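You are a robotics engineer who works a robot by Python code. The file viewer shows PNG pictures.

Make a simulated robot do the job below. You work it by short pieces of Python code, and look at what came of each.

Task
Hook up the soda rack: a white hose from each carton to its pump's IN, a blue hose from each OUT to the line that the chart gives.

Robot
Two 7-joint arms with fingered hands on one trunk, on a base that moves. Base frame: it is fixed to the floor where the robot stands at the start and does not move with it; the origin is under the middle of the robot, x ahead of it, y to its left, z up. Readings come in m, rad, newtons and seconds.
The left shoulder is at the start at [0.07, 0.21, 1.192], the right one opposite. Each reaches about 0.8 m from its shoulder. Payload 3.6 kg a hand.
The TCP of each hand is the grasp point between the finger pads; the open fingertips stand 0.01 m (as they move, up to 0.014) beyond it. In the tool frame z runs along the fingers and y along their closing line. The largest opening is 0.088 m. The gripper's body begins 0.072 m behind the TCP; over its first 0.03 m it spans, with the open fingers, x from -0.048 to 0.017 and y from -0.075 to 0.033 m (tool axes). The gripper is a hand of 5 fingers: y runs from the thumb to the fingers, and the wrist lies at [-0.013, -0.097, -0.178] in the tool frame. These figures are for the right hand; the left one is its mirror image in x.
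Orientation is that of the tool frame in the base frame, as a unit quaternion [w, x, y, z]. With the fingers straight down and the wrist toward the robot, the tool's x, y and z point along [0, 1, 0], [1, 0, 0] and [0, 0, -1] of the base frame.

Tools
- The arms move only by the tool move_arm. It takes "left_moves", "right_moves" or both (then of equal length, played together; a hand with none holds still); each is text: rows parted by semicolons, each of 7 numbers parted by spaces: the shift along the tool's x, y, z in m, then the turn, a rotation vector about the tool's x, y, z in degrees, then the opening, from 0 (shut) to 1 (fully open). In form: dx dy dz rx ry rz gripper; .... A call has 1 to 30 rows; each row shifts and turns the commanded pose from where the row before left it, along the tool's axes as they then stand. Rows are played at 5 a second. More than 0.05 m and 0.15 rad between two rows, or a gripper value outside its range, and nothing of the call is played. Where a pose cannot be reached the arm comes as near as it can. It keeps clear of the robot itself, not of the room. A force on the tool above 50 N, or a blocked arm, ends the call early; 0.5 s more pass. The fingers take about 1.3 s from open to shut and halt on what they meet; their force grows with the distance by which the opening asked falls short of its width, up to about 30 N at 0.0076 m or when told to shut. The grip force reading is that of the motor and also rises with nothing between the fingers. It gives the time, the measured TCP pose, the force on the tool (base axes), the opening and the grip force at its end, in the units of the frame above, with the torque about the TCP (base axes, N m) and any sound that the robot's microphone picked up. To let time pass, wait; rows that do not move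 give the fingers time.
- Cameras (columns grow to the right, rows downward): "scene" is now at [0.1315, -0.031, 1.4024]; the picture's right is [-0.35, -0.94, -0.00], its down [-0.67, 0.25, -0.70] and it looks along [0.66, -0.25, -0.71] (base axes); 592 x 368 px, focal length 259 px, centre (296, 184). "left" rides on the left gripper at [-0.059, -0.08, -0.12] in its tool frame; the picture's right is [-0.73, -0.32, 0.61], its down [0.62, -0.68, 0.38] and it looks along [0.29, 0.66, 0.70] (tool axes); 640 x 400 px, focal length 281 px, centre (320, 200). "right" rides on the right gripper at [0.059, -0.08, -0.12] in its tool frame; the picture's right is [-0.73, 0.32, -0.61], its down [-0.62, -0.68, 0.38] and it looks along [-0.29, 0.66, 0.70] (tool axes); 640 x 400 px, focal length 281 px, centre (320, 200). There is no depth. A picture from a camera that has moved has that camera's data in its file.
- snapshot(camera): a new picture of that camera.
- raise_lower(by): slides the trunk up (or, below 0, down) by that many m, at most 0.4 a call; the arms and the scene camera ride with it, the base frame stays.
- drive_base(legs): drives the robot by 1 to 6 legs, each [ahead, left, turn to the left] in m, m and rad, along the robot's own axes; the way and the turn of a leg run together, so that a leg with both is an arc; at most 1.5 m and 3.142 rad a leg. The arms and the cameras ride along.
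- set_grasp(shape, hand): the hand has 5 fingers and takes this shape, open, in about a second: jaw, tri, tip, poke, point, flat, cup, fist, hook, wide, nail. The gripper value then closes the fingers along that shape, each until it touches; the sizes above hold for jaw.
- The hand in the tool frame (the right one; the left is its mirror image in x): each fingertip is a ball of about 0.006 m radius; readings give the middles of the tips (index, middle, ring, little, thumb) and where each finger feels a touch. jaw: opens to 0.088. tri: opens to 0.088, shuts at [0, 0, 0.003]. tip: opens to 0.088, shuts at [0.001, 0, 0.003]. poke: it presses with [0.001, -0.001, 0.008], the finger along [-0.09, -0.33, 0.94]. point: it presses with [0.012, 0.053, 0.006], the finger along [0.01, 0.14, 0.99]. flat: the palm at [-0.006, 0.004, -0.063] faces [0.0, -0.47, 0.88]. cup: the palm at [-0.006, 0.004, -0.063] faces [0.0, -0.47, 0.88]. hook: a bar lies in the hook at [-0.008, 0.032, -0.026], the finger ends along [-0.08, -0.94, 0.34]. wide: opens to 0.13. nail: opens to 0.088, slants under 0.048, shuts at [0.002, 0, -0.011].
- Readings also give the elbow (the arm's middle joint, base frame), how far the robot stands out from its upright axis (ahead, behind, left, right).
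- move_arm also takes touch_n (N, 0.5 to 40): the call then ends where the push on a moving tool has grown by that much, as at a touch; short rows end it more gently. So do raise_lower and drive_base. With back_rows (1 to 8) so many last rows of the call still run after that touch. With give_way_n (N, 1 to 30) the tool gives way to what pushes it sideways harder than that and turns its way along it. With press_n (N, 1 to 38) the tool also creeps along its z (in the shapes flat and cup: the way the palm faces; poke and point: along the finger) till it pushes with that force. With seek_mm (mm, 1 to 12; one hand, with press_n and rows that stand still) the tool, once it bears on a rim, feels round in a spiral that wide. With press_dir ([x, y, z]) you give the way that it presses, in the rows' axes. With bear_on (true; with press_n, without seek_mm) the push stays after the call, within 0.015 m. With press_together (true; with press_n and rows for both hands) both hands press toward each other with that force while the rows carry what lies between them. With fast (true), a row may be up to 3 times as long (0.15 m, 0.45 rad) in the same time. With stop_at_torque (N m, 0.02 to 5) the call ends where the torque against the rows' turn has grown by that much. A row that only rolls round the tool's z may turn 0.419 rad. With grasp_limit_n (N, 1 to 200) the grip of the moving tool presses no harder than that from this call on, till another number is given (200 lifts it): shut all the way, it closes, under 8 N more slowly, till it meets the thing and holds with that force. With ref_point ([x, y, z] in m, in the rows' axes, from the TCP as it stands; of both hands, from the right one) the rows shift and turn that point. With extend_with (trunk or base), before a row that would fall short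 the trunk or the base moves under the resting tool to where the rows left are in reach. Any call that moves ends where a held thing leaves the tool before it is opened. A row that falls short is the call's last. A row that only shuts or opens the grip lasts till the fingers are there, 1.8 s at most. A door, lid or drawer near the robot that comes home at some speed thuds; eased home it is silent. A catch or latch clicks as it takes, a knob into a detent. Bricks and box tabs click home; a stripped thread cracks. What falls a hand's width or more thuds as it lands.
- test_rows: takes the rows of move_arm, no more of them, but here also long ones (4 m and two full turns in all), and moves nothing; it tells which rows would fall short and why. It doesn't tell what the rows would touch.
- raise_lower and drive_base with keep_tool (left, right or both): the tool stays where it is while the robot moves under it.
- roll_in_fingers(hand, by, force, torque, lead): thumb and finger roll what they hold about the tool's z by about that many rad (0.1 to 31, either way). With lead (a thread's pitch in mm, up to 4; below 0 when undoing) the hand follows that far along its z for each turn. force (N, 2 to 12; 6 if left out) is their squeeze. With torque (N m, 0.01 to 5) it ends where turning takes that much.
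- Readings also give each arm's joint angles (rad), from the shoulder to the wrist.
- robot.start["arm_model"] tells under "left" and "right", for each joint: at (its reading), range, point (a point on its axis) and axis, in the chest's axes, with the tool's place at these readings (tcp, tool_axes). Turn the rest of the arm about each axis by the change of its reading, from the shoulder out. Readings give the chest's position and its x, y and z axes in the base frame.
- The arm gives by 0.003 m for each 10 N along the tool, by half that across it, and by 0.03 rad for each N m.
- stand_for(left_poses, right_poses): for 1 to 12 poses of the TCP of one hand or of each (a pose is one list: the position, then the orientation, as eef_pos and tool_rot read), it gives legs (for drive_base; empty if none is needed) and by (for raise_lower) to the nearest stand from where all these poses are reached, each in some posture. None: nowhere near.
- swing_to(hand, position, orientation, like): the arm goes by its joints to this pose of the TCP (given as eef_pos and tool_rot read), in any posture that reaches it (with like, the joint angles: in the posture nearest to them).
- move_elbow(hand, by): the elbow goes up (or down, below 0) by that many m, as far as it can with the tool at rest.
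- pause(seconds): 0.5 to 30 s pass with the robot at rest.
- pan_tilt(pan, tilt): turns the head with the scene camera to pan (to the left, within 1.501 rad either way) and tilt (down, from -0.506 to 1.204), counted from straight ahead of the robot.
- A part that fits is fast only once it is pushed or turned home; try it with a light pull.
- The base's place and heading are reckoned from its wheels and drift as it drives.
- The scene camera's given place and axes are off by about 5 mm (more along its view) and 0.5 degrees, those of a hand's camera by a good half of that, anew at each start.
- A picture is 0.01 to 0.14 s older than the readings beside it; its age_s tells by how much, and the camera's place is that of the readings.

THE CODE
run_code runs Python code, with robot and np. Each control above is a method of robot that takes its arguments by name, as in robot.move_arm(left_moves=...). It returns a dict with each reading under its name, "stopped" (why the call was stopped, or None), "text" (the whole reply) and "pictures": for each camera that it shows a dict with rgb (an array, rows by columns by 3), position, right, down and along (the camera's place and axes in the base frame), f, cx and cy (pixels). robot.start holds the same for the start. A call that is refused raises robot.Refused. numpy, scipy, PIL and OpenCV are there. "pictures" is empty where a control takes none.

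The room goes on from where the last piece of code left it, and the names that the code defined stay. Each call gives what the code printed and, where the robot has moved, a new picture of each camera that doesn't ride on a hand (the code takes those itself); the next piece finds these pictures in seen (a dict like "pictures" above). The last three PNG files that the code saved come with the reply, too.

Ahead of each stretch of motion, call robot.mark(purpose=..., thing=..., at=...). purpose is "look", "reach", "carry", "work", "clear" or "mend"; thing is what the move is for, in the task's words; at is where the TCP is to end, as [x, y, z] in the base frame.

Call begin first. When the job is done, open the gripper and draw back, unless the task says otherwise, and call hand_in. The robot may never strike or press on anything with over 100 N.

Request:
begin()

```text
The code runs in /workdir/runs/start0.
time_s: 0.0
left_eef_pos: [0.5786, 0.0371, 1.0509]
left_tool_rot: [-0.002, 0.707, 0.707, 0.001]
left_contact_force: [-0.6, 0.1, -0.3]
left_wrist_torque: [0.0, -0.01, 0.02]
left_gripper_width: 0.0877
left_grip_force: 0.1
left_shape: jaw
left_fingertips: [[-0.005, 0.049, 0.0017], [0.0093, 0.0499, 0.0037], [0.0228, 0.0501, 0.0], [0.0362, 0.0482, -0.0159], [0.0, -0.0504, 0.001]]
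left_joint angles: [1.646, 0.449, -1.548, 1.688, 1.028, -1.414, 1.278]
left_elbow: [0.3565, 0.3164, 1.2114]
right_eef_pos: [0.3788, -0.2984, 0.9499]
right_tool_rot: [-0.002, 0.708, 0.706, 0.0]
right_contact_force: [0.3, 0.1, -0.4]
right_wrist_torque: [-0.05, 0.0, 0.03]
right_gripper_width: 0.0876
right_grip_force: 0.1
right_shape: jaw
right_fingertips: [[0.005, 0.049, 0.0015], [-0.0088, 0.0499, 0.0034], [-0.0235, 0.0497, 0.0002], [-0.0358, 0.0482, -0.0163], [0.0002, -0.0504, 0.0008]]
right_joint angles: [0.541, 1.642, -0.859, 2.515, 0.742, -1.004, 1.171]
right_elbow: [0.0857, -0.5191, 1.1996]
trunk travel left (down, up): [-0.728, 0.212]
robot x, y, heading: [0.0008, 0.0017, -0.003]
stands out: [0.643, 0.267, 0.376, 0.587]
chest position: [0.0032, -0.0018, 1.1926]
chest axes: [[1.0, 0.0, -0.0024], [0.0, 1.0, 0.0011], [0.0024, -0.0011, 1.0]]
head pan, tilt: [-0.361, 0.792]
at 0 s; pictures: scene
```

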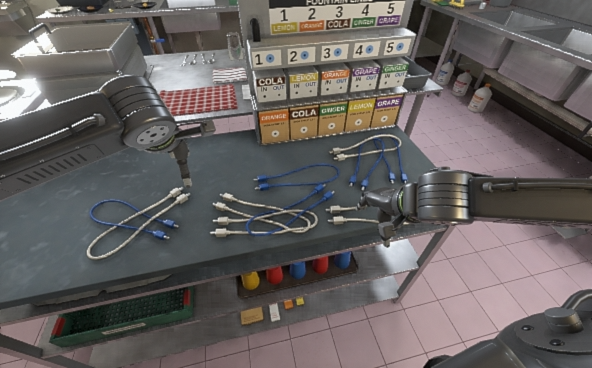

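```python
import numpy as np, cv2
from PIL import Image
print(robot.start.keys())
print(robot.start['arm_model'])
def save(p,name,scale=1,crop=None):
    im=p['rgb']
    if crop: im=im[crop[1]:crop[3],crop[0]:crop[2]]
    im=cv2.resize(im,None,fx=scale,fy=scale,interpolation=cv2.INTER_CUBIC)
    Image.fromarray(im).save(name)
S0=robot.snapshot(camera='scene')
print(S0.keys())
s0=S0['pictures']['scene']
print({k:v for k,v in s0.items() if k!='rgb'})
save(s0,'s0.png',3)
l0=robot.snapshot(camera='left')['pictures']['left']
r0=robot.snapshot(camera='right')['pictures']['right']
save(l0,'l0.png',2);save(r0,'r0.png',2)
```

```text
dict_keys(['stopped', 'text', 'time_s', 'left_eef_pos', 'left_tool_rot', 'left_contact_force', 'left_wrist_torque', 'left_gripper_width', 'left_grip_force', 'left_shape', 'left_fingertips', 'left_joint angles', 'left_elbow', 'right_eef_pos', 'right_tool_rot', 'right_contact_force', 'right_wrist_torque', 'right_gripper_width', 'right_grip_force', 'right_shape', 'right_fingertips', 'right_joint angles', 'right_elbow', 'trunk travel left (down, up)', 'robot x, y, heading', 'stands out', 'chest position', 'chest axes', 'head pan, tilt', 'pictures', 'arm_model'])
{'left': {'at': [1.64532, 0.4482, -1.54776, 1.68738, 1.02817, -1.41302, 1.27706], 'range': [[-1.15192, 2.96706], [-0.40143, 2.56563], [-2.56563, 2.56563], [0.03491, 2.51327], [-2.86234, 2.86234], [-1.41372, 1.41372], [-3.00197, 3.00197]], 'point': [[0.0671, 0.1436, 0.0002], [0.0671, 0.2116, 0.0001], [0.1498, 0.2514, 0.0064], [0.3553, 0.3183, 0.0229], [0.4128, 0.2397, 0.0296], [0.4767, 0.0525, 0.0393], [0.51, 0.0525, -0.0045]], 'axis': [[0.0, -1.0, 0.0011], [-0.0769, 0.0011, 0.997], [-0.8985, -0.4335, -0.0688], [0.0868, -0.0218, -0.996], [-0.3227, 0.9452, -0.0488], [-0.7623, -0.2902, -0.5785], [-0.6047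, 0.0009, 0.7964]], 'slides': [False, False, False, False, False, False, False], 'tcp': [0.5743, 0.0397, -0.1382], 'tool_axes': [[0.0, 1.0, -0.0011], [1.0, 0.0, 0.0037], [0.0037, -0.0011, -1.0]]}, 'right': {'at': [0.54175, 1.64218, -0.85818, 2.51502, 0.74176, -1.00322, 1.17112], 'range': [[-1.15192, 2.96706], [-0.40143, 2.56563], [-2.56563, 2.56563], [0.03491, 2.51327], [-2.86234, 2.86234], [-1.41372, 1.41372], [-3.00197, 3.00197]], 'point': [[0.0671, -0.1411, 0.0005], [0.0671, -0.209, 0.0005], [0.0637, -0.3008, 0.0062], [0.0835, -0.5166, 0.0106], [0.1599, -0.4626, -0.017], [0.2762, -0.3089, -0.0627], [0.3094, -0.3089, -0.1065]], 'axis': [[0.0, -1.0, 0.0011], [-0.8556, -0.0005, -0.5177], [-0.0369, -0.9974, 0.0621], [0.3098, 0.0477, 0.9496], [0.587, 0.7761, -0.2304], [0.7338, -0.3897, 0.5565], [0.604, -0.0008, -0.797]], 'slides': [False, False, False, False, False, False, False], 'tcp': [0.3736, -0.2964, -0.2402], 'tool_axes': [[0.001, 1.0, -0.0003], [1.0, -0.001, 0.0028], [0.0028, -0.0003, -1.0]]}}
dict_keys(['stopped', 'text', 'taken', 'pictures'])
{'position': array([ 0.1315, -0.031 ,  1.4024]), 'right': array([-3.535e-01, -9.354e-01, -1.000e-04]), 'down': array([-0.6674,  0.2523, -0.7006]), 'along': array([ 0.6554, -0.2476, -0.7135]), 'f': 259.1, 'cx': 296.0, 'cy': 184.0, 'age_s': 0.028}
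at 0 s; pictures: s0.png, l0.png, r0.png
```

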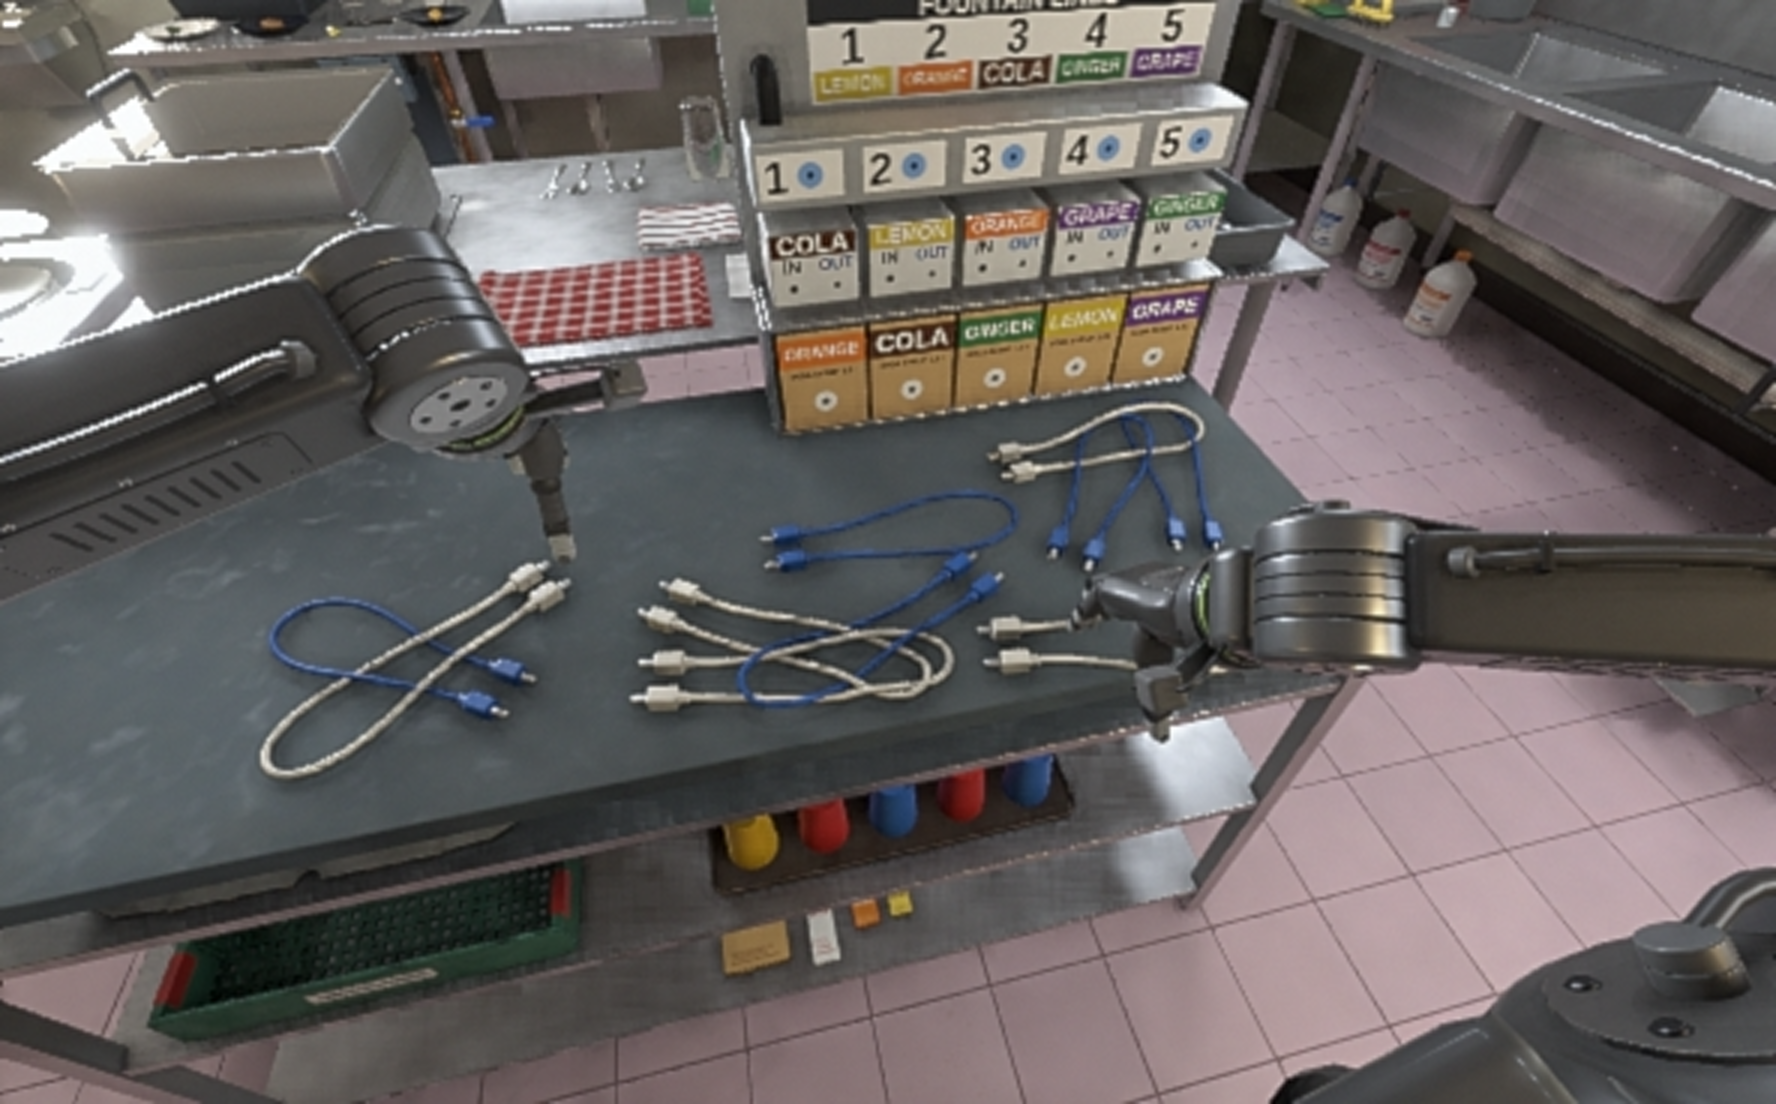

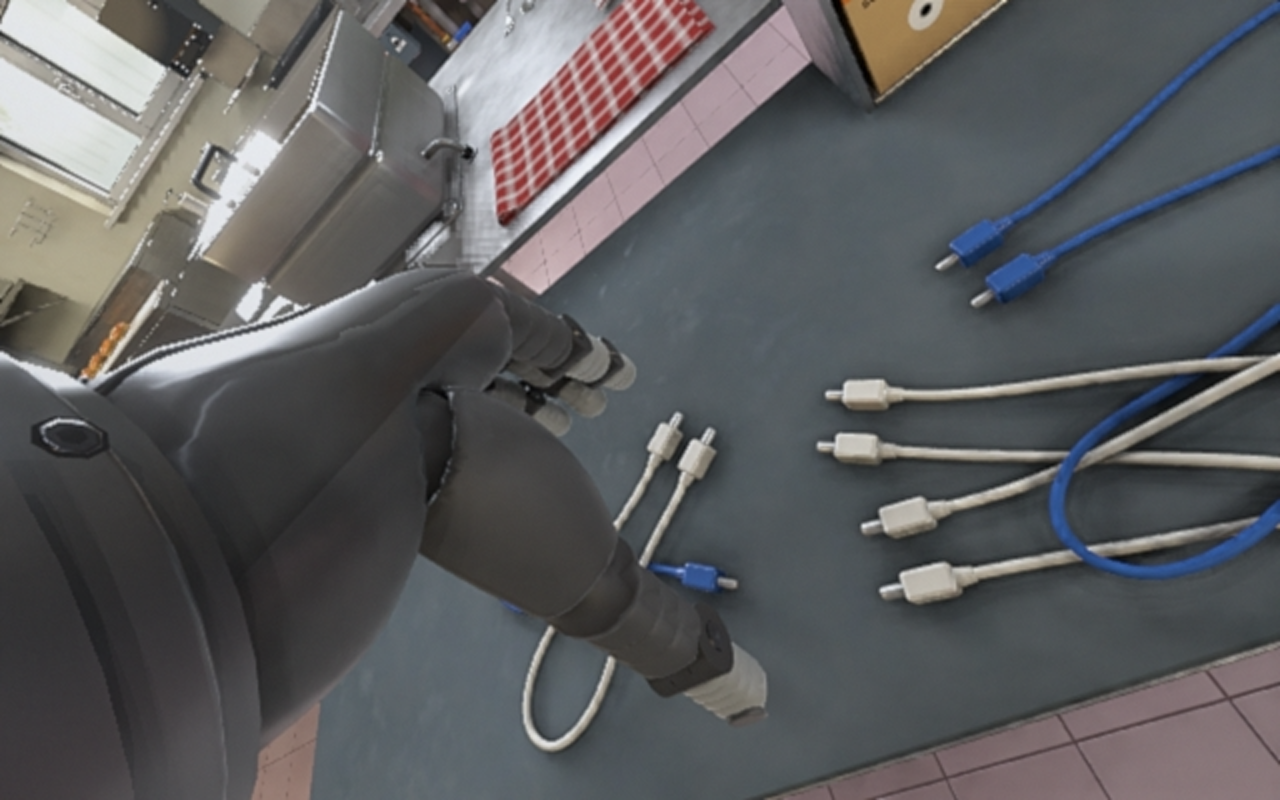

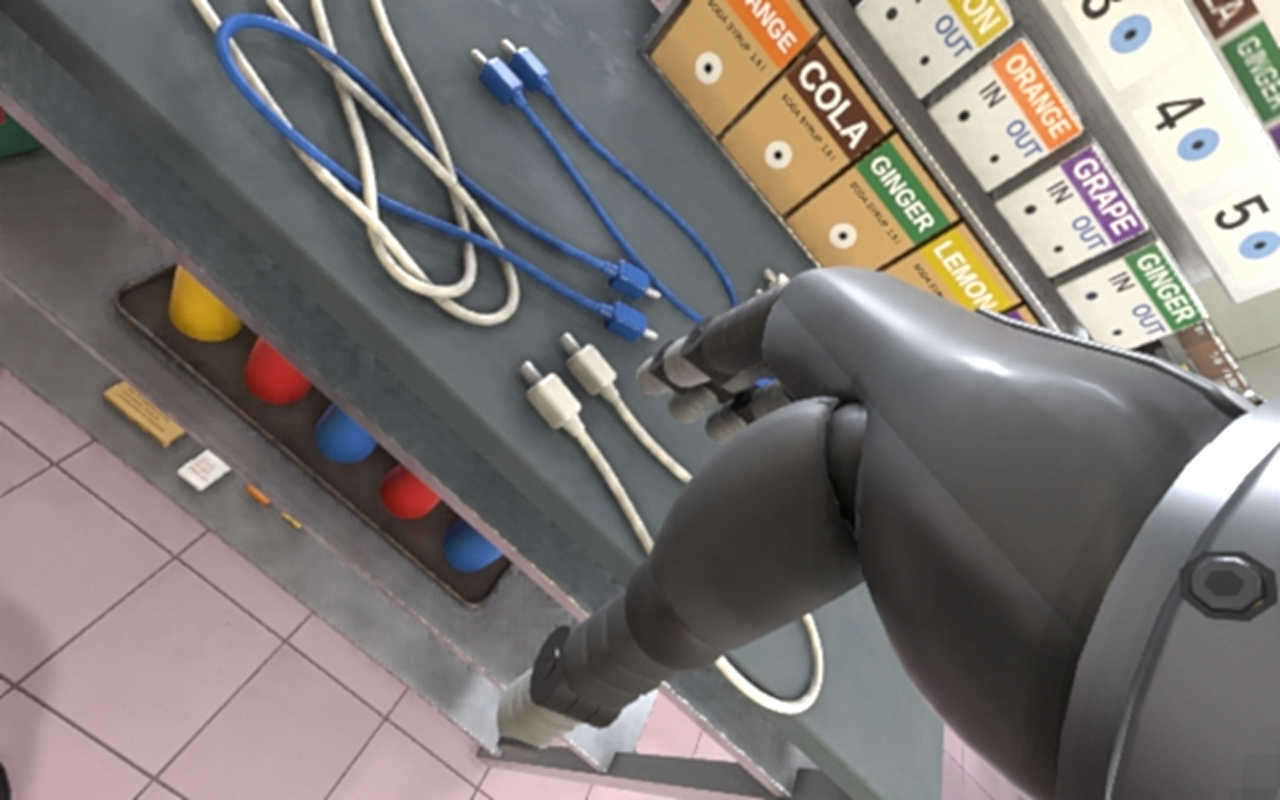

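```python
def gridsave(p,name,crop,scale,step=10):
    x0,y0,x1,y1=crop
    im=p['rgb'][y0:y1,x0:x1]
    im=cv2.resize(im,None,fx=scale,fy=scale,interpolation=cv2.INTER_CUBIC).copy()
    for x in range((x0//step+1)*step,x1,step):
        X=int((x-x0+0.5)*scale)
        cv2.line(im,(X,0),(X,8),(255,255,0),1)
        if x%(2*step)==0: cv2.putText(im,str(x),(X-12,20),cv2.FONT_HERSHEY_SIMPLEX,0.4,(255,255,0),1)
    for y in range((y0//step+1)*step,y1,step):
        Y=int((y-y0+0.5)*scale)
        cv2.line(im,(0,Y),(8,Y),(255,255,0),1)
        if y%(2*step)==0: cv2.putText(im,str(y),(10,Y+4),cv2.FONT_HERSHEY_SIMPLEX,0.4,(255,255,0),1)
    Image.fromarray(im).save(name)
gridsave(s0,'a.png',(230,0,440,160),7)
gridsave(s0,'b.png',(200,120,420,250),7)
gridsave(s0,'c.png',(70,170,230,270),8)
print({k:v for k,v in l0.items() if k!='rgb'})
print({k:v for k,v in r0.items() if k!='rgb'})
```

```text
{'position': array([ 0.4994, -0.0214,  1.1692]), 'right': array([-0.324 , -0.725 , -0.6079]), 'down': array([-0.6815,  0.6245, -0.3816]), 'along': array([ 0.6563,  0.2907, -0.6963]), 'f': 281.3, 'cx': 320.0, 'cy': 200.0, 'age_s': 0.026}
{'position': array([ 0.3002, -0.2385,  1.0694]), 'right': array([ 0.3247, -0.7276,  0.6043]), 'down': array([-0.6824, -0.6226, -0.3831]), 'along': array([ 0.655 , -0.288 , -0.6986]), 'f': 281.3, 'cx': 320.0, 'cy': 200.0, 'age_s': 0.03}
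at 0 s; pictures: a.png, b.png, c.png
```

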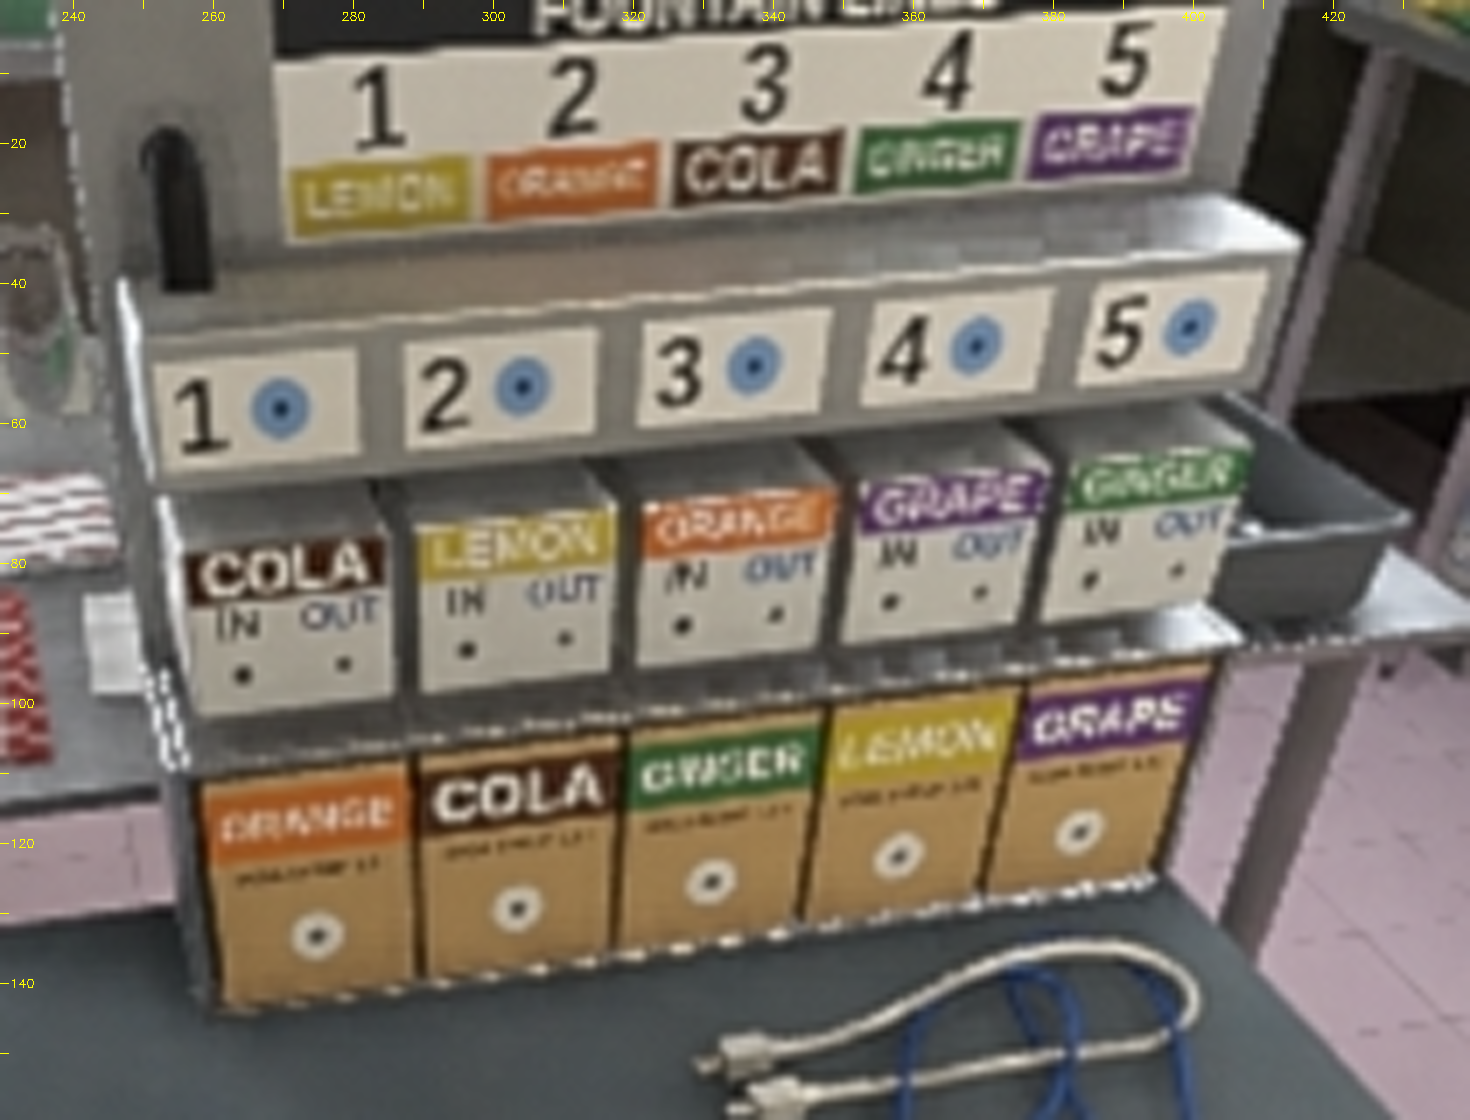

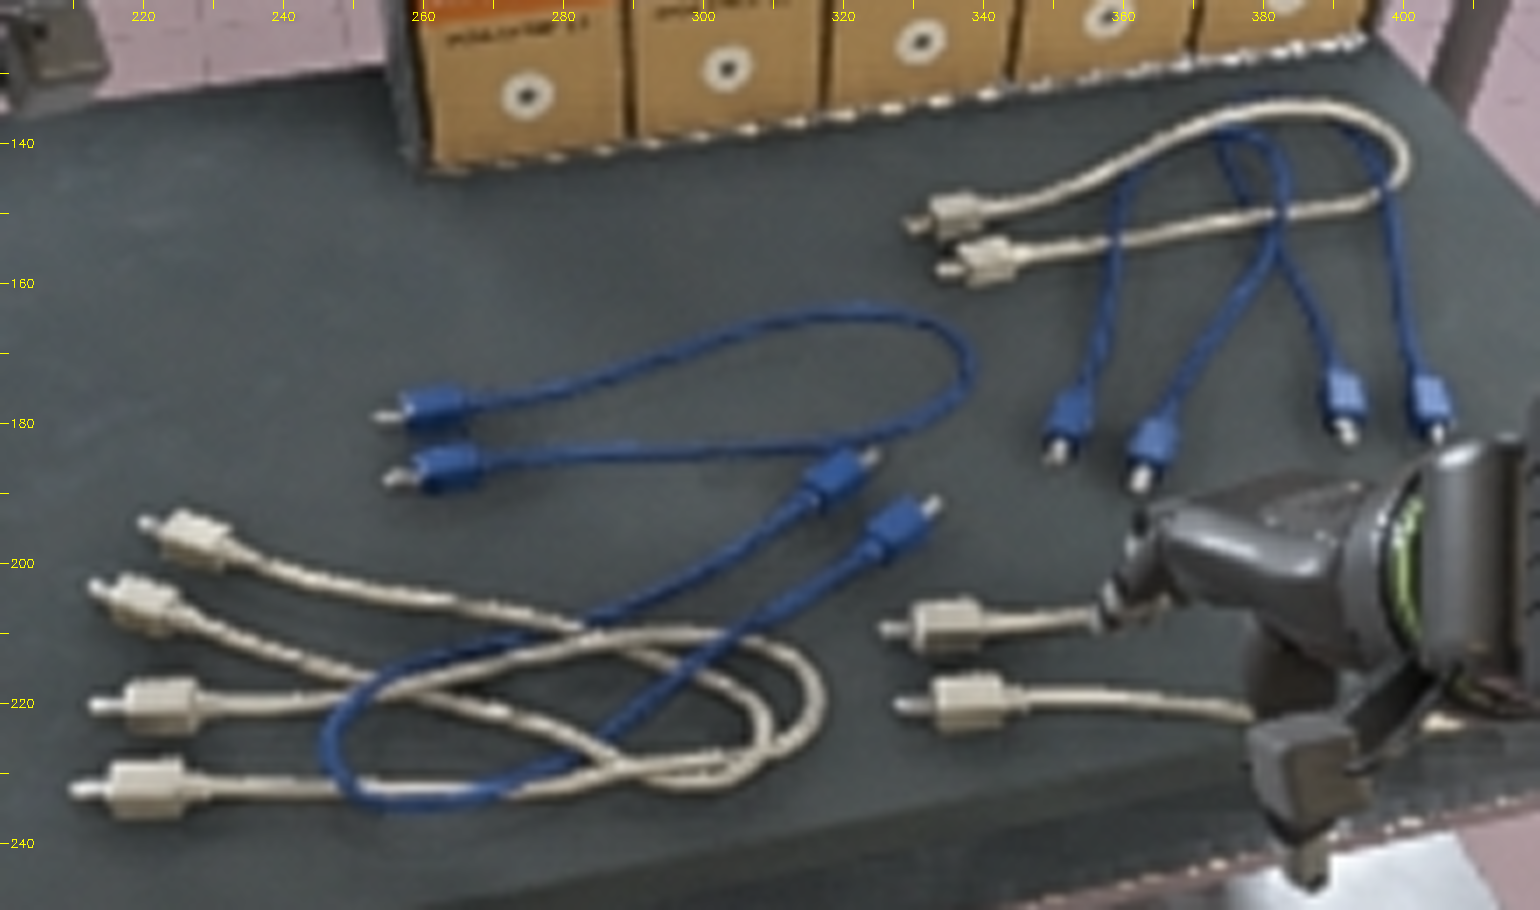

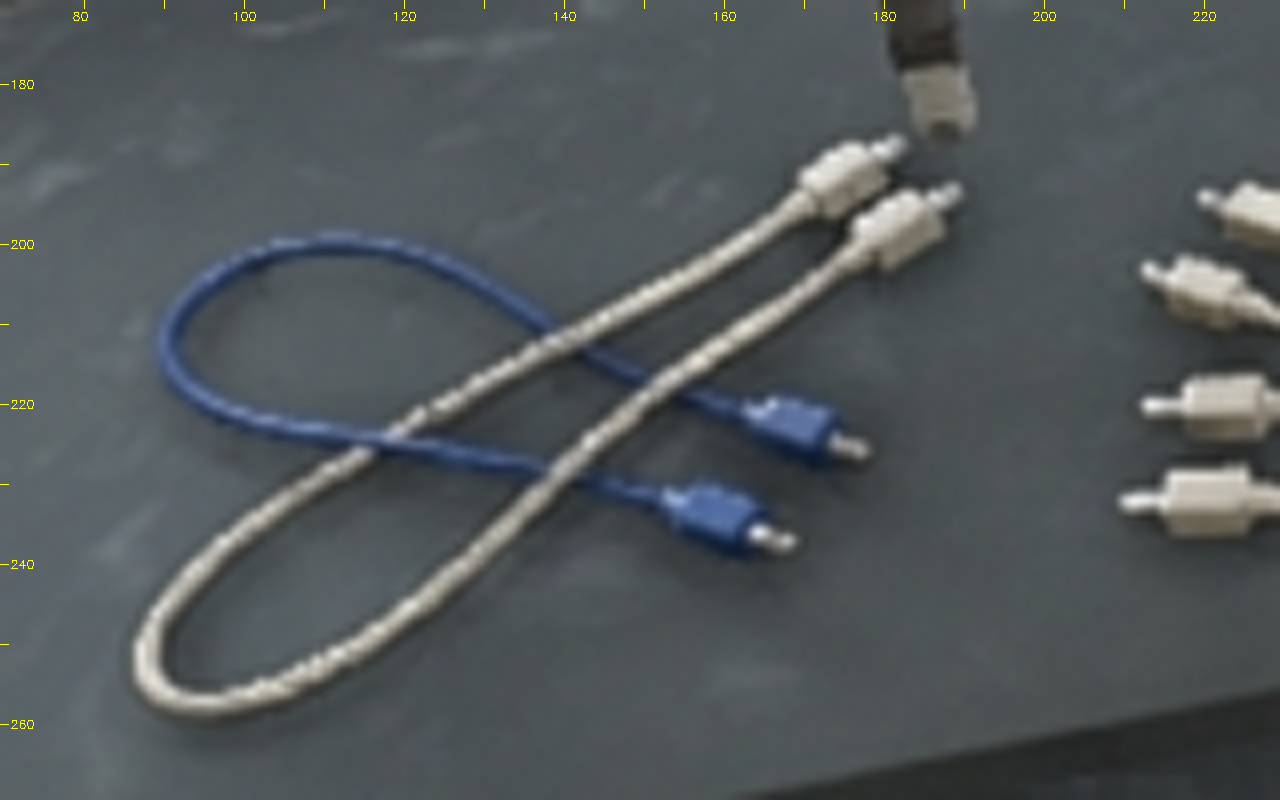

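```python
np.set_printoptions(precision=4,suppress=True,linewidth=150)
def ray(p,u,v):
    d=p['along']+p['right']*(u-p['cx'])/p['f']+p['down']*(v-p['cy'])/p['f']
    return np.array(p['position']),d/np.linalg.norm(d)
def proj(p,X):
    d=np.array(X)-p['position']
    z=d@p['along']
    return np.stack([p['cx']+p['f']*(d@p['right'])/z,p['cy']+p['f']*(d@p['down'])/z],-1)
def tri(obs):
    A=np.zeros((3,3));b=np.zeros(3)
    for p,u,v in obs:
        o,d=ray(p,u,v);M=np.eye(3)-np.outer(d,d);A+=M;b+=M@o
    X=np.linalg.solve(A,b)
    return X,[np.round(proj(p,X)-[u,v],1) for p,u,v in obs]
def onz(p,u,v,z):
    o,d=ray(p,u,v);return o+d*(z-o[2])/d[2]
A=lambda X,Y:(s0,230+X/7,Y/7)
B=lambda X,Y:(s0,200+X/7,120+Y/7)
C=lambda X,Y:(s0,70+X/8,170+Y/8)
L=lambda X,Y:(l0,X/2,Y/2)
R_=lambda X,Y:(r0,X/2,Y/2)
pts={'c1':[A(317,936),L(926,9),R_(708,68)],'c2':[A(517,908),R_(778,155)],'c3':[A(711,881),R_(843,235)],
'p2in':[A(467,650),R_(892,14)],'p2out':[A(565,638),R_(924,60)],'p3in':[A(683,625),R_(964,116)],'p3out':[A(776,615),R_(994,158)],
'p4in':[A(890,601),R_(1030,210)],'p4out':[A(980,593),R_(1058,249)],'p5in':[A(1090,580),R_(1091,296)],'p5out':[A(1177,570),R_(1117,333)],
'l3':[A(754,366),R_(1130,34)],'l4':[A(977,346),R_(1198,145)],'l5':[A(1190,327),R_(1259,245)],
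'bt1':[B(375,416),L(937,268),R_(505,42)],'bt2':[B(385,479),L(972,305),R_(474,52)],
'wt1':[B(138,522),L(826,396)],'wt2':[B(90,586),L(818,447)],'wt3':[B(90,705),L(862,529)],'wt4':[B(70,790),L(880,593)],
'wt5':[C(905,143),L(679,413)],'wt6':[C(961,189),L(711,429)],'bt3':[C(870,451),L(737,584)],
'wt7':[B(880,628),R_(564,336)],'wt8':[B(895,705),R_(526,365)],'bt4':[B(878,453),R_(660,296)],'bt5':[B(941,500),R_(656,337)]}
for k,o in pts.items(): print(k,*tri(o))
```

```text
c1 [ 0.919  -0.2445  0.8448] [array([-0.4, -0.3]), array([0.7, 1.2]), array([0.7, 0.1])]
c2 [ 0.9001 -0.3526  0.8468] [array([-0.1,  0.1]), array([0.3, 0.1])]
c3 [ 0.8841 -0.4604  0.8487] [array([-0.2,  0.1]), array([0.5, 0.2])]
p2in [ 0.9171 -0.3299  0.9895] [array([-0.2,  0.1]), array([0.4, 0.1])]
p2out [ 0.9108 -0.3782  0.9897] [array([-0.4,  0.2]), array([0.8, 0.3])]
p3in [ 0.9032 -0.439   0.9899] [array([-0.3,  0.1]), array([0.5, 0.2])]
p3out [ 0.8956 -0.4865  0.9905] [array([-0.3,  0.1]), array([0.6, 0.3])]
p4in [ 0.8908 -0.5491  0.9897] [array([-0.3,  0.1]), array([0.4, 0.3])]
p4out [ 0.8811 -0.5955  0.9906] [array([-0.3,  0.1]), array([0.4, 0.3])]
p5in [ 0.8744 -0.6568  0.9905] [array([-0.3,  0. ]), array([0.5, 0.4])]
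p5out [ 0.8686 -0.7065  0.9905] [array([-0.3,  0. ]), array([0.3, 0.3])]
l3 [ 0.9138 -0.469   1.104 ] [array([-0.3,  0.1]), array([0.7, 0.3])]
l4 [ 0.8997 -0.5787  1.1044] [array([-0.3,  0.1]), array([0.6, 0.4])]
l5 [ 0.8857 -0.6875  1.1047] [array([-0.4,  0. ]), array([0.6, 0.5])]
bt1 [ 0.7516 -0.1144  0.8033] [array([-0.4, -0. ]), array([0.4, 1.4]), array([1.6, 0.2])]
bt2 [ 0.7119 -0.1096  0.8022] [array([-0.2, -0.3]), array([0.2, 1.9]), array([1.4, 0.3])]
wt1 [ 0.7318 -0.0008  0.794 ] [array([ 0.3, -0.1]), array([-0.6,  0.4])]
wt2 [0.7032 0.0256 0.7918] [array([ 0.2, -0. ]), array([-0.3,  0.2])]
wt3 [0.636  0.0339 0.794 ] [array([ 0.4, -0.1]), array([-0.8,  0.4])]
wt4 [0.5983 0.0477 0.7919] [array([ 0.4, -0. ]), array([-0.9,  0.4])]
wt5 [0.8228 0.1113 0.7772] [array([-0.3, -0.1]), array([ 0.5, -0. ])]
wt6 [0.782  0.0906 0.7824] [array([-0.3, -0.1]), array([ 0.5, -0.1])]
bt3 [0.6538 0.1297 0.7903] [array([-0.1, -0. ]), array([ 0.2, -0. ])]
wt7 [ 0.5493 -0.282   0.8044] [array([-0.1,  0.4]), array([ 0.9, -0.3])]
wt8 [ 0.5149 -0.2733  0.7992] [array([-0. ,  0.2]), array([ 0.4, -0.2])]
bt4 [ 0.6397 -0.3236  0.8097] [array([ 0., -0.]), array([-0., -0.])]
bt5 [ 0.6031 -0.3368  0.809 ] [array([-0.2,  0.2]), array([0.6, 0. ])]
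at 0 s; pictures: none, as the robot has not moved
```

```python
def ortho(p,name,xr,yr,z,res=0.001,step=0.05,ret=False):
    xs=np.arange(xr[1],xr[0],-res);ys=np.arange(yr[1],yr[0],-res)
    X,Y=np.meshgrid(xs,ys,indexing='ij')
    P=np.stack([X,Y,np.full_like(X,z)],-1)
    uv=proj(p,P)-0.5
    uv[((P-p['position'])@p['along'])<0.01]=-10
    im=cv2.remap(p['rgb'],uv[...,0].astype('f4'),uv[...,1].astype('f4'),cv2.INTER_CUBIC).copy()
    for x in np.arange(np.ceil(xr[0]/step)*step,xr[1],step):
        r=int(round((xr[1]-x)/res));cv2.line(im,(0,r),(10,r),(255,255,0),1);cv2.putText(im,'%.2f'%x,(12,r+4),0,0.4,(255,255,0),1)
        for y in np.arange(np.ceil(yr[0]/step)*step,yr[1],step):
            c=int(round((yr[1]-y)/res));cv2.circle(im,(c,r),1,(255,255,0),-1)
    for y in np.arange(np.ceil(yr[0]/step)*step,yr[1],step):
        c=int(round((yr[1]-y)/res));cv2.line(im,(c,0),(c,10),(255,255,0),1);cv2.putText(im,'%.2f'%y,(c-16,22),0,0.4,(255,255,0),1)
    if name: Image.fromarray(im).save(name)
    if ret: return im
ortho(s0,'a.png',(0.35,1.1),(-0.85,0.6),0.798,0.0009)
gridsave(l0,'b.png',(390,90,560,320),6)
gridsave(r0,'c.png',(220,0,400,240),6)
```

```text
at 0 s; pictures: a.png, b.png, c.png
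```

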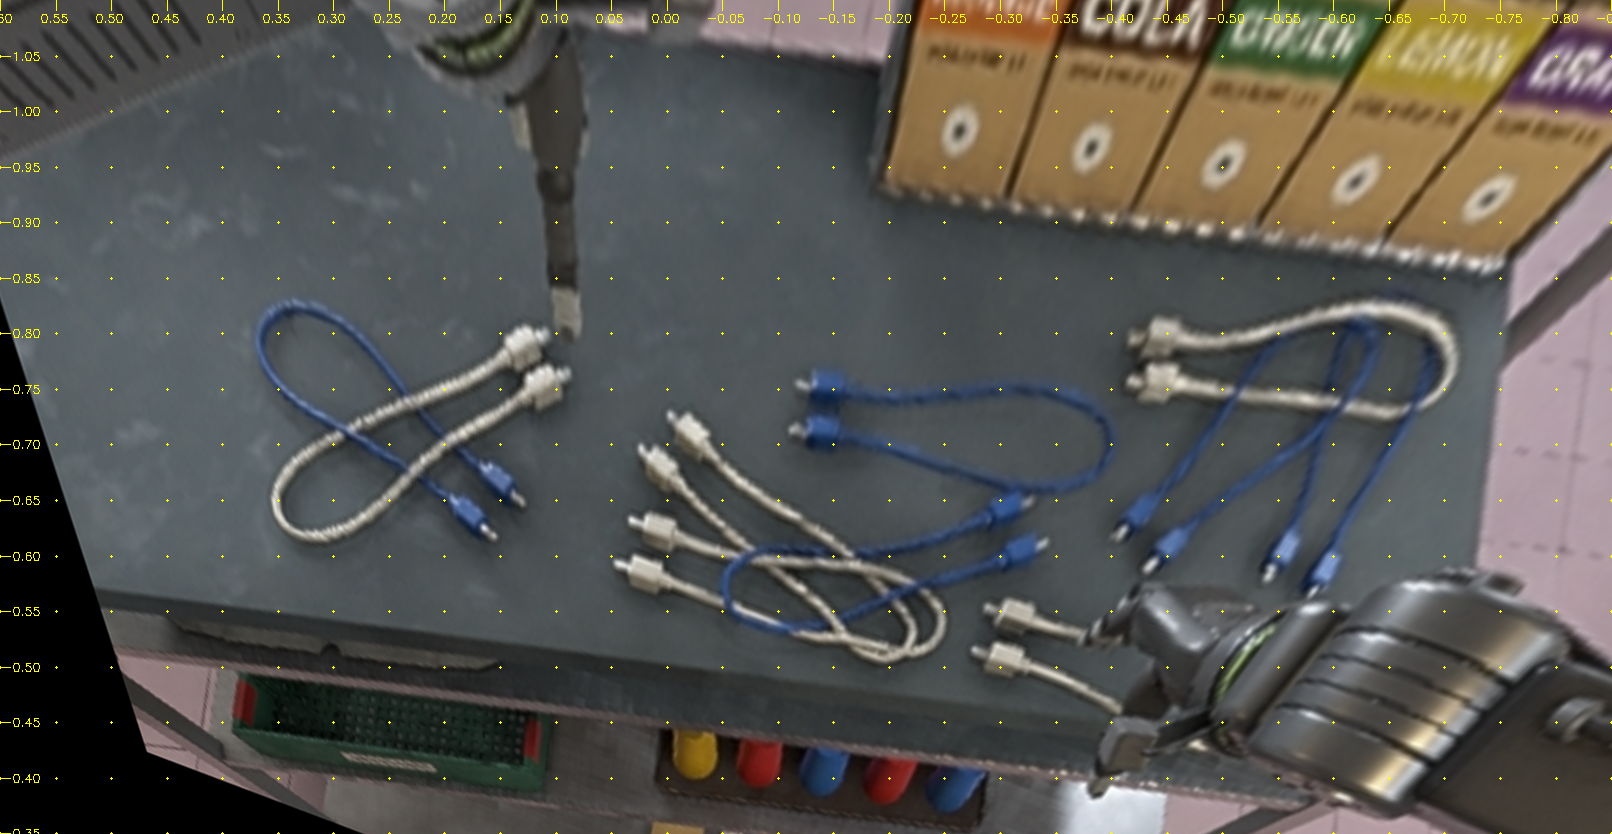

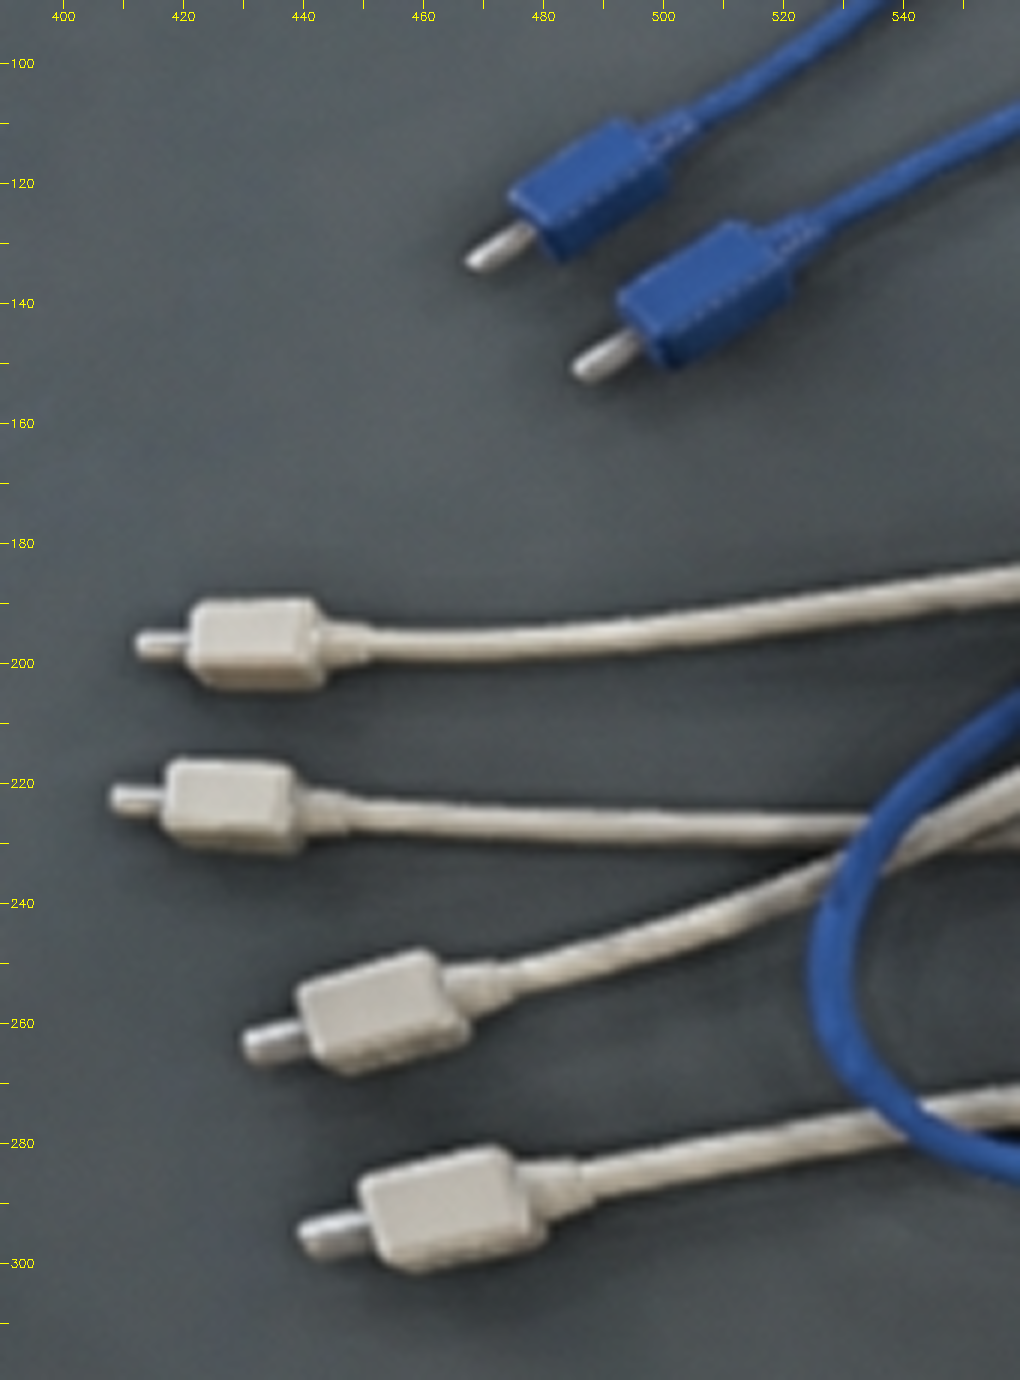

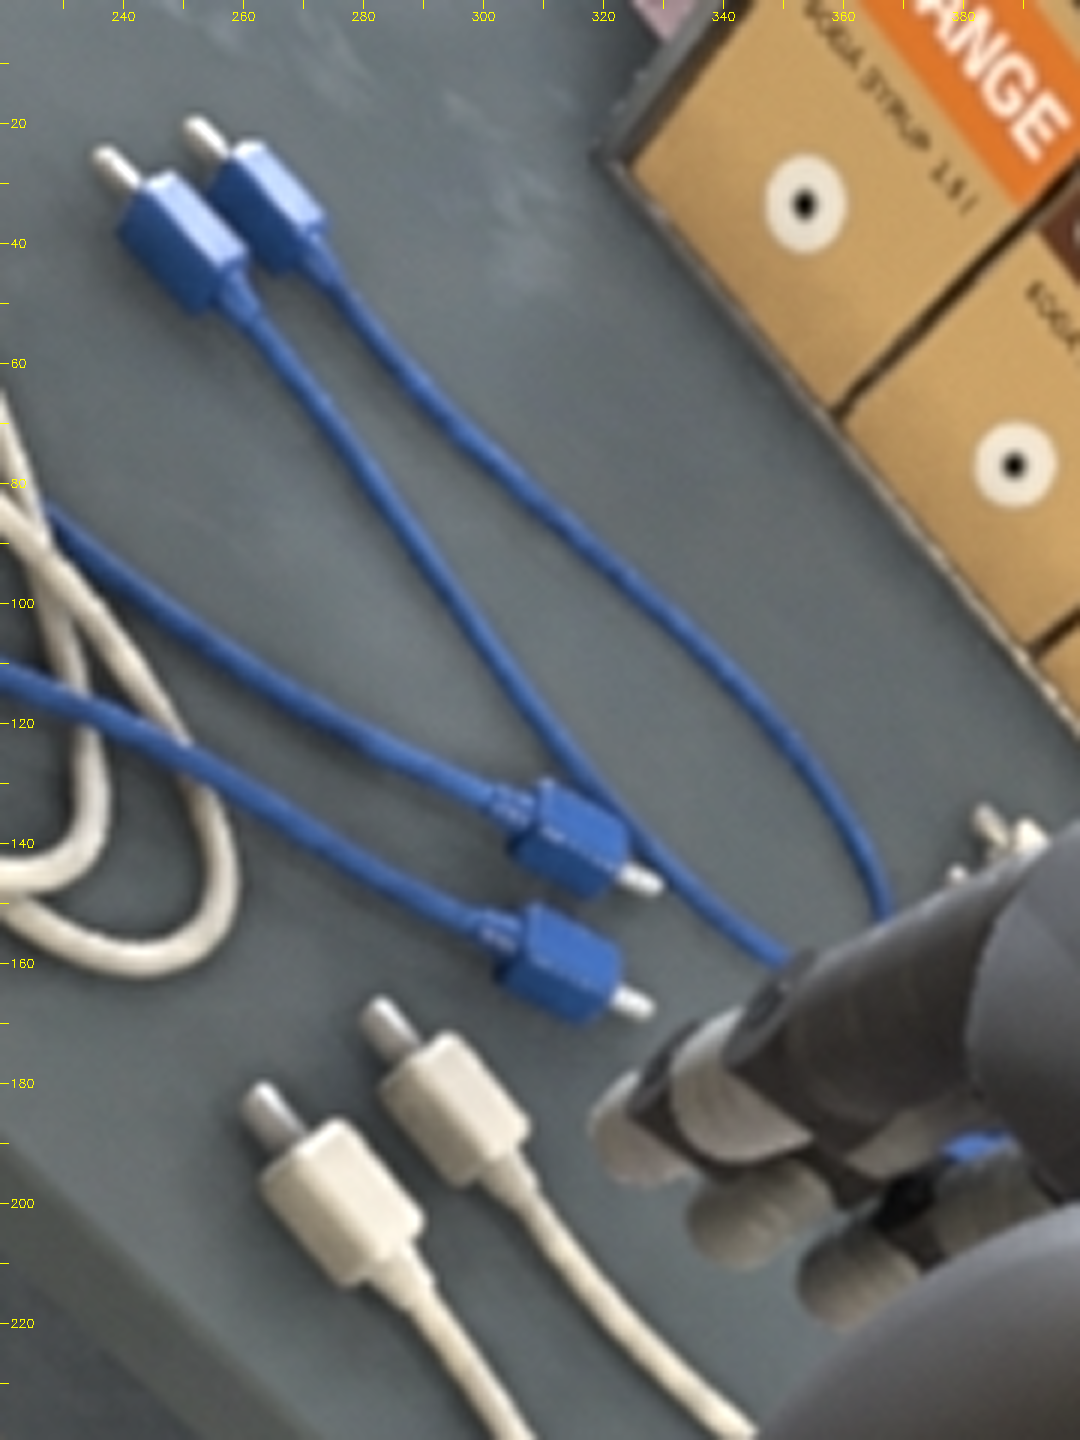

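```python
from scipy.spatial.transform import Rotation as Rot, Slerp
from scipy.optimize import least_squares
AM=robot.start['arm_model']
def q2R(q): return Rot.from_quat([q[1],q[2],q[3],q[0]]).as_matrix()
def R2q(R):
    q=Rot.from_matrix(R).as_quat();return [q[3],q[0],q[1],q[2]]
def rod(a,t):
    K=np.array([[0,-a[2],a[1]],[a[2],0,-a[0]],[-a[1],a[0],0]]);return np.eye(3)+np.sin(t)*K+(1-np.cos(t))*K@K
MOD={}
for h in AM:
    m=AM[h];ax=np.array(m['axis']);ax/=np.linalg.norm(ax,axis=1)[:,None]
    MOD[h]=dict(at=np.array(m['at']),rng=np.array(m['range']),pt=np.array(m['point']),ax=ax,tcp=np.array(m['tcp']),R=Rot.from_matrix(np.array(m['tool_axes']).T).as_matrix())
def fk(h,q,full=False):
    m=MOD[h];R=np.eye(3);t=np.zeros(3);P=[];Ax=[]
    for i in range(7):
        P.append(R@m['pt'][i]+t);Ax.append(R@m['ax'][i])
        Ri=rod(m['ax'][i],q[i]-m['at'][i]);ti=m['pt'][i]-Ri@m['pt'][i]
        t=R@ti+t;R=R@Ri
    p=R@m['tcp']+t
    if full: return p,R@m['R'],np.array(P),np.array(Ax)
    return p,R@m['R']
def ik(h,p,R,q0,it=60,margin=0.03,center=0.0):
    m=MOD[h];lo=m['rng'][:,0]+margin;hi=m['rng'][:,1]-margin;q=np.clip(np.array(q0,float),lo,hi)
    for k in range(it):
        pp,RR,P,Ax=fk(h,q,True)
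        e=np.r_[p-pp,0.2*Rot.from_matrix(R@RR.T).as_rotvec()]
        J=np.vstack([np.cross(Ax,pp-P).T,0.2*Ax.T])
        if np.linalg.norm(e)<2e-4 and (center==0 or k>15): break
        w=np.ones(7)
        x=(2*q-lo-hi)/(hi-lo)
        for _ in range(3):
            Jw=J*w;Ji=Jw.T@np.linalg.inv(Jw@Jw.T+1e-4*np.eye(6))
            dq=Ji@e
            if center and k<it-15:
                g=-center*x**5*w; dq=dq+g-Ji@(Jw@g)
            bad=((q>=hi-1e-6)&(dq>0))|((q<=lo+1e-6)&(dq<0))
            if not bad.any():break
            w[bad]=0
        n=np.abs(dq).max()
        if n>0.4:dq*=0.4/n
        q=np.clip(q+dq,lo,hi)
    pp,RR=fk(h,q)
    return q,np.linalg.norm(np.r_[p-pp,0.2*Rot.from_matrix(R@RR.T).as_rotvec()])
def marg(h,q):
    r=MOD[h]['rng'];return np.min(np.minimum(q-r[:,0],r[:,1]-q))
print(fk('right',robot.start['right_joint angles'],True))
print(fk('right',np.zeros(7),True))
def Rz(a): return rod([0,0,1],a)
def graspR(h,yaw,th,roll=0):
    # pin direction yaw (deg), tool z tilted th toward pin, roll>0: wrist swings outward (to the hand's own side)
    a=np.array([np.cos(np.radians(yaw)),np.sin(np.radians(yaw)),0]);up=np.array([0,0,1.]);t=np.radians(th)
    z=a*np.sin(t)-up*np.cos(t);x=a*np.cos(t)+up*np.sin(t)
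    if h=='left':x=-x
    R=np.stack([x,np.cross(z,x),z],1)
    return rod(a,np.radians(roll)*(1 if h=='right' else -1))@R
rng=np.random.default_rng(0)
def best_ik(h,p,R,n=8):
    b=None;r=MOD[h]['rng']
    for i in range(n):
        q0=MOD[h]['at'] if i==0 else rng.uniform(r[:,0],r[:,1])*np.array([.6,.7,.7,1,.7,.7,.8])
        q,e=ik(h,p,R,q0,center=0.3)
        if e<1e-3 and (b is None or marg(h,q)>marg(h,b)): b=q
    return b
import time;t=time.time()
for roll in (0,30,60,90):
  for y in (0.1,-0.1,-0.3,-0.5):
    for z in (-0.35,-0.1):
        q=best_ik('right',np.array([0.7,y,z]),graspR('right',0,35,roll))
        print(roll,y,z,None if q is None else (np.round(q,2),round(marg('right',q),2),fk('right',q,True)[2][3].round(2)))
print(time.time()-t)
```

```text
(array([ 0.3731, -0.2965, -0.2408]), array([[ 0.0014,  1.    ,  0.0007],
       [ 1.    , -0.0014, -0.0006],
       [-0.0006,  0.0007, -1.    ]]), array([[ 0.0671, -0.1411,  0.0005],
       [ 0.0671, -0.209 ,  0.0005],
       [ 0.0637, -0.3008,  0.0062],
       [ 0.0835, -0.5166,  0.0105],
       [ 0.1599, -0.4626, -0.0172],
       [ 0.2761, -0.3089, -0.063 ],
       [ 0.3092, -0.3089, -0.1069]]), array([[ 0.    , -1.    ,  0.0011],
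       [-0.856 , -0.0005, -0.517 ],
       [-0.0368, -0.9974,  0.062 ],
       [ 0.3113,  0.0475,  0.9491],
       [ 0.5866,  0.7762, -0.2312],
       [ 0.7348, -0.3899,  0.5551],
       [ 0.6024, -0.0013, -0.7982]]))
(array([ 0.0395, -0.1973, -0.7979]), array([[ 0.0002,  0.8001, -0.5998],
       [ 1.    , -0.0008, -0.0008],
       [-0.0012, -0.5998, -0.8001]]), array([[ 0.0671, -0.1411,  0.0005],
       [ 0.0671, -0.209 ,  0.0005],
       [ 0.0673, -0.2091, -0.0915],
       [ 0.097 , -0.2093, -0.3062],
       [ 0.0682, -0.2095, -0.3994],
       [ 0.0686, -0.2097, -0.5975],
       [ 0.0688, -0.2098, -0.6525]]), array([[ 0.    , -1.    ,  0.0011],
       [-1.    ,  0.0001, -0.0024],
       [ 0.0025, -0.0011, -1.    ],
       [-0.    , -1.    ,  0.0011],
       [ 0.0025, -0.0012, -1.    ],
       [-0.0002, -1.    ,  0.0011],
       [ 0.0024, -0.0011, -1.    ]]))
0 0.1 -0.35 None
0 0.1 -0.1 None
0 -0.1 -0.35 (array([ 1.21, -0.17, -1.7 ,  0.37,  0.6 , -1.29,  2.66]), np.float64(0.13), array([ 0.34, -0.13, -0.11]))
0 -0.1 -0.1 (array([ 1.99, -0.08, -2.39,  0.93,  1.58, -1.38,  2.68]), np.float64(0.03), array([ 0.35, -0.17,  0.11]))
0 -0.3 -0.35 (array([ 0.74, -0.08,  0.15,  0.92, -0.85, -1.11,  1.86]), np.float64(0.31), array([ 0.3 , -0.19, -0.21]))
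0 -0.3 -0.1 (array([ 1.98,  0.49, -2.21,  1.23, -1.95,  1.33, -0.57]), np.float64(0.08), array([ 0.33, -0.33,  0.1 ]))
0 -0.5 -0.35 (array([ 0.94,  0.27,  0.31,  0.48, -0.7 , -0.76,  1.69]), np.float64(0.45), array([ 0.32, -0.3 , -0.15]))
0 -0.5 -0.1 (array([ 1.37, -0.03,  0.99,  0.96, -1.17, -1.06,  1.01]), np.float64(0.36), array([ 0.37, -0.22, -0.04]))
30 0.1 -0.35 None
30 0.1 -0.1 None
30 -0.1 -0.35 (array([ 1.42,  0.17, -2.02,  0.89, -1.96,  0.95, -0.21]), np.float64(0.47), array([ 0.37, -0.23, -0.06]))
30 -0.1 -0.1 (array([ 1.92,  0.26, -2.01,  1.11, -1.61,  1.24, -0.37]), np.float64(0.17), array([ 0.36, -0.26,  0.09]))
30 -0.3 -0.35 (array([ 1.4 ,  0.58, -1.94,  0.96, -1.93,  0.79, -0.54]), np.float64(0.62), array([ 0.33, -0.35, -0.06]))
30 -0.3 -0.1 (array([ 1.86,  0.7 , -1.88,  1.17, -1.72,  1.22, -0.71]), np.float64(0.2), array([ 0.31, -0.38,  0.07]))
30 -0.5 -0.35 None
30 -0.5 -0.1 (array([ 1.72,  0.24,  1.65,  0.51,  1.59,  1.16, -2.01]), np.float64(0.26), array([ 0.36, -0.31,  0.04]))
60 0.1 -0.35 None
60 0.1 -0.1 (array([ 1.69, -0.04, -1.62,  0.79, -1.62,  1.08, -0.23]), np.float64(0.33), array([ 0.37, -0.17,  0.04]))
60 -0.1 -0.35 (array([ 1.13,  0.39, -1.39,  0.95, -1.94,  0.78, -0.52]), np.float64(0.63), array([ 0.34, -0.3 , -0.12]))
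60 -0.1 -0.1 (array([ 1.64,  0.52, -1.52,  1.21, -1.64,  1.12, -0.38]), np.float64(0.29), array([ 0.35, -0.34,  0.02]))
60 -0.3 -0.35 (array([ 1.24,  0.63, -1.68,  0.72, -1.17,  0.69, -1.22]), np.float64(0.69), array([ 0.32, -0.37, -0.09]))
60 -0.3 -0.1 (array([ 1.72,  0.81, -1.67,  1.04, -1.31,  1.1 , -0.9 ]), np.float64(0.32), array([ 0.3 , -0.41,  0.03]))
60 -0.5 -0.35 None
60 -0.5 -0.1 None
90 0.1 -0.35 None
90 0.1 -0.1 (array([ 1.57,  0.19, -1.59,  1.04, -1.41,  0.64, -0.18]), np.float64(0.59), array([ 0.37, -0.24,  0.  ]))
90 -0.1 -0.35 (array([ 0.95,  0.36, -1.06,  0.73, -1.27,  0.7 , -1.19]), np.float64(0.69), array([ 0.32, -0.29, -0.16]))
90 -0.1 -0.1 (array([ 1.63,  0.65, -1.7 ,  1.23,  2.15, -0.68,  2.5 ]), np.float64(0.5), array([ 0.33, -0.37,  0.01]))
90 -0.3 -0.35 None
90 -0.3 -0.1 (array([ 1.47,  0.82, -1.36,  0.85, -0.91,  1.12, -1.11]), np.float64(0.29), array([ 0.3 , -0.41, -0.02]))
90 -0.5 -0.35 None
90 -0.5 -0.1 None
7.0867767333984375
at 0 s; pictures: none, as the robot has not moved
```

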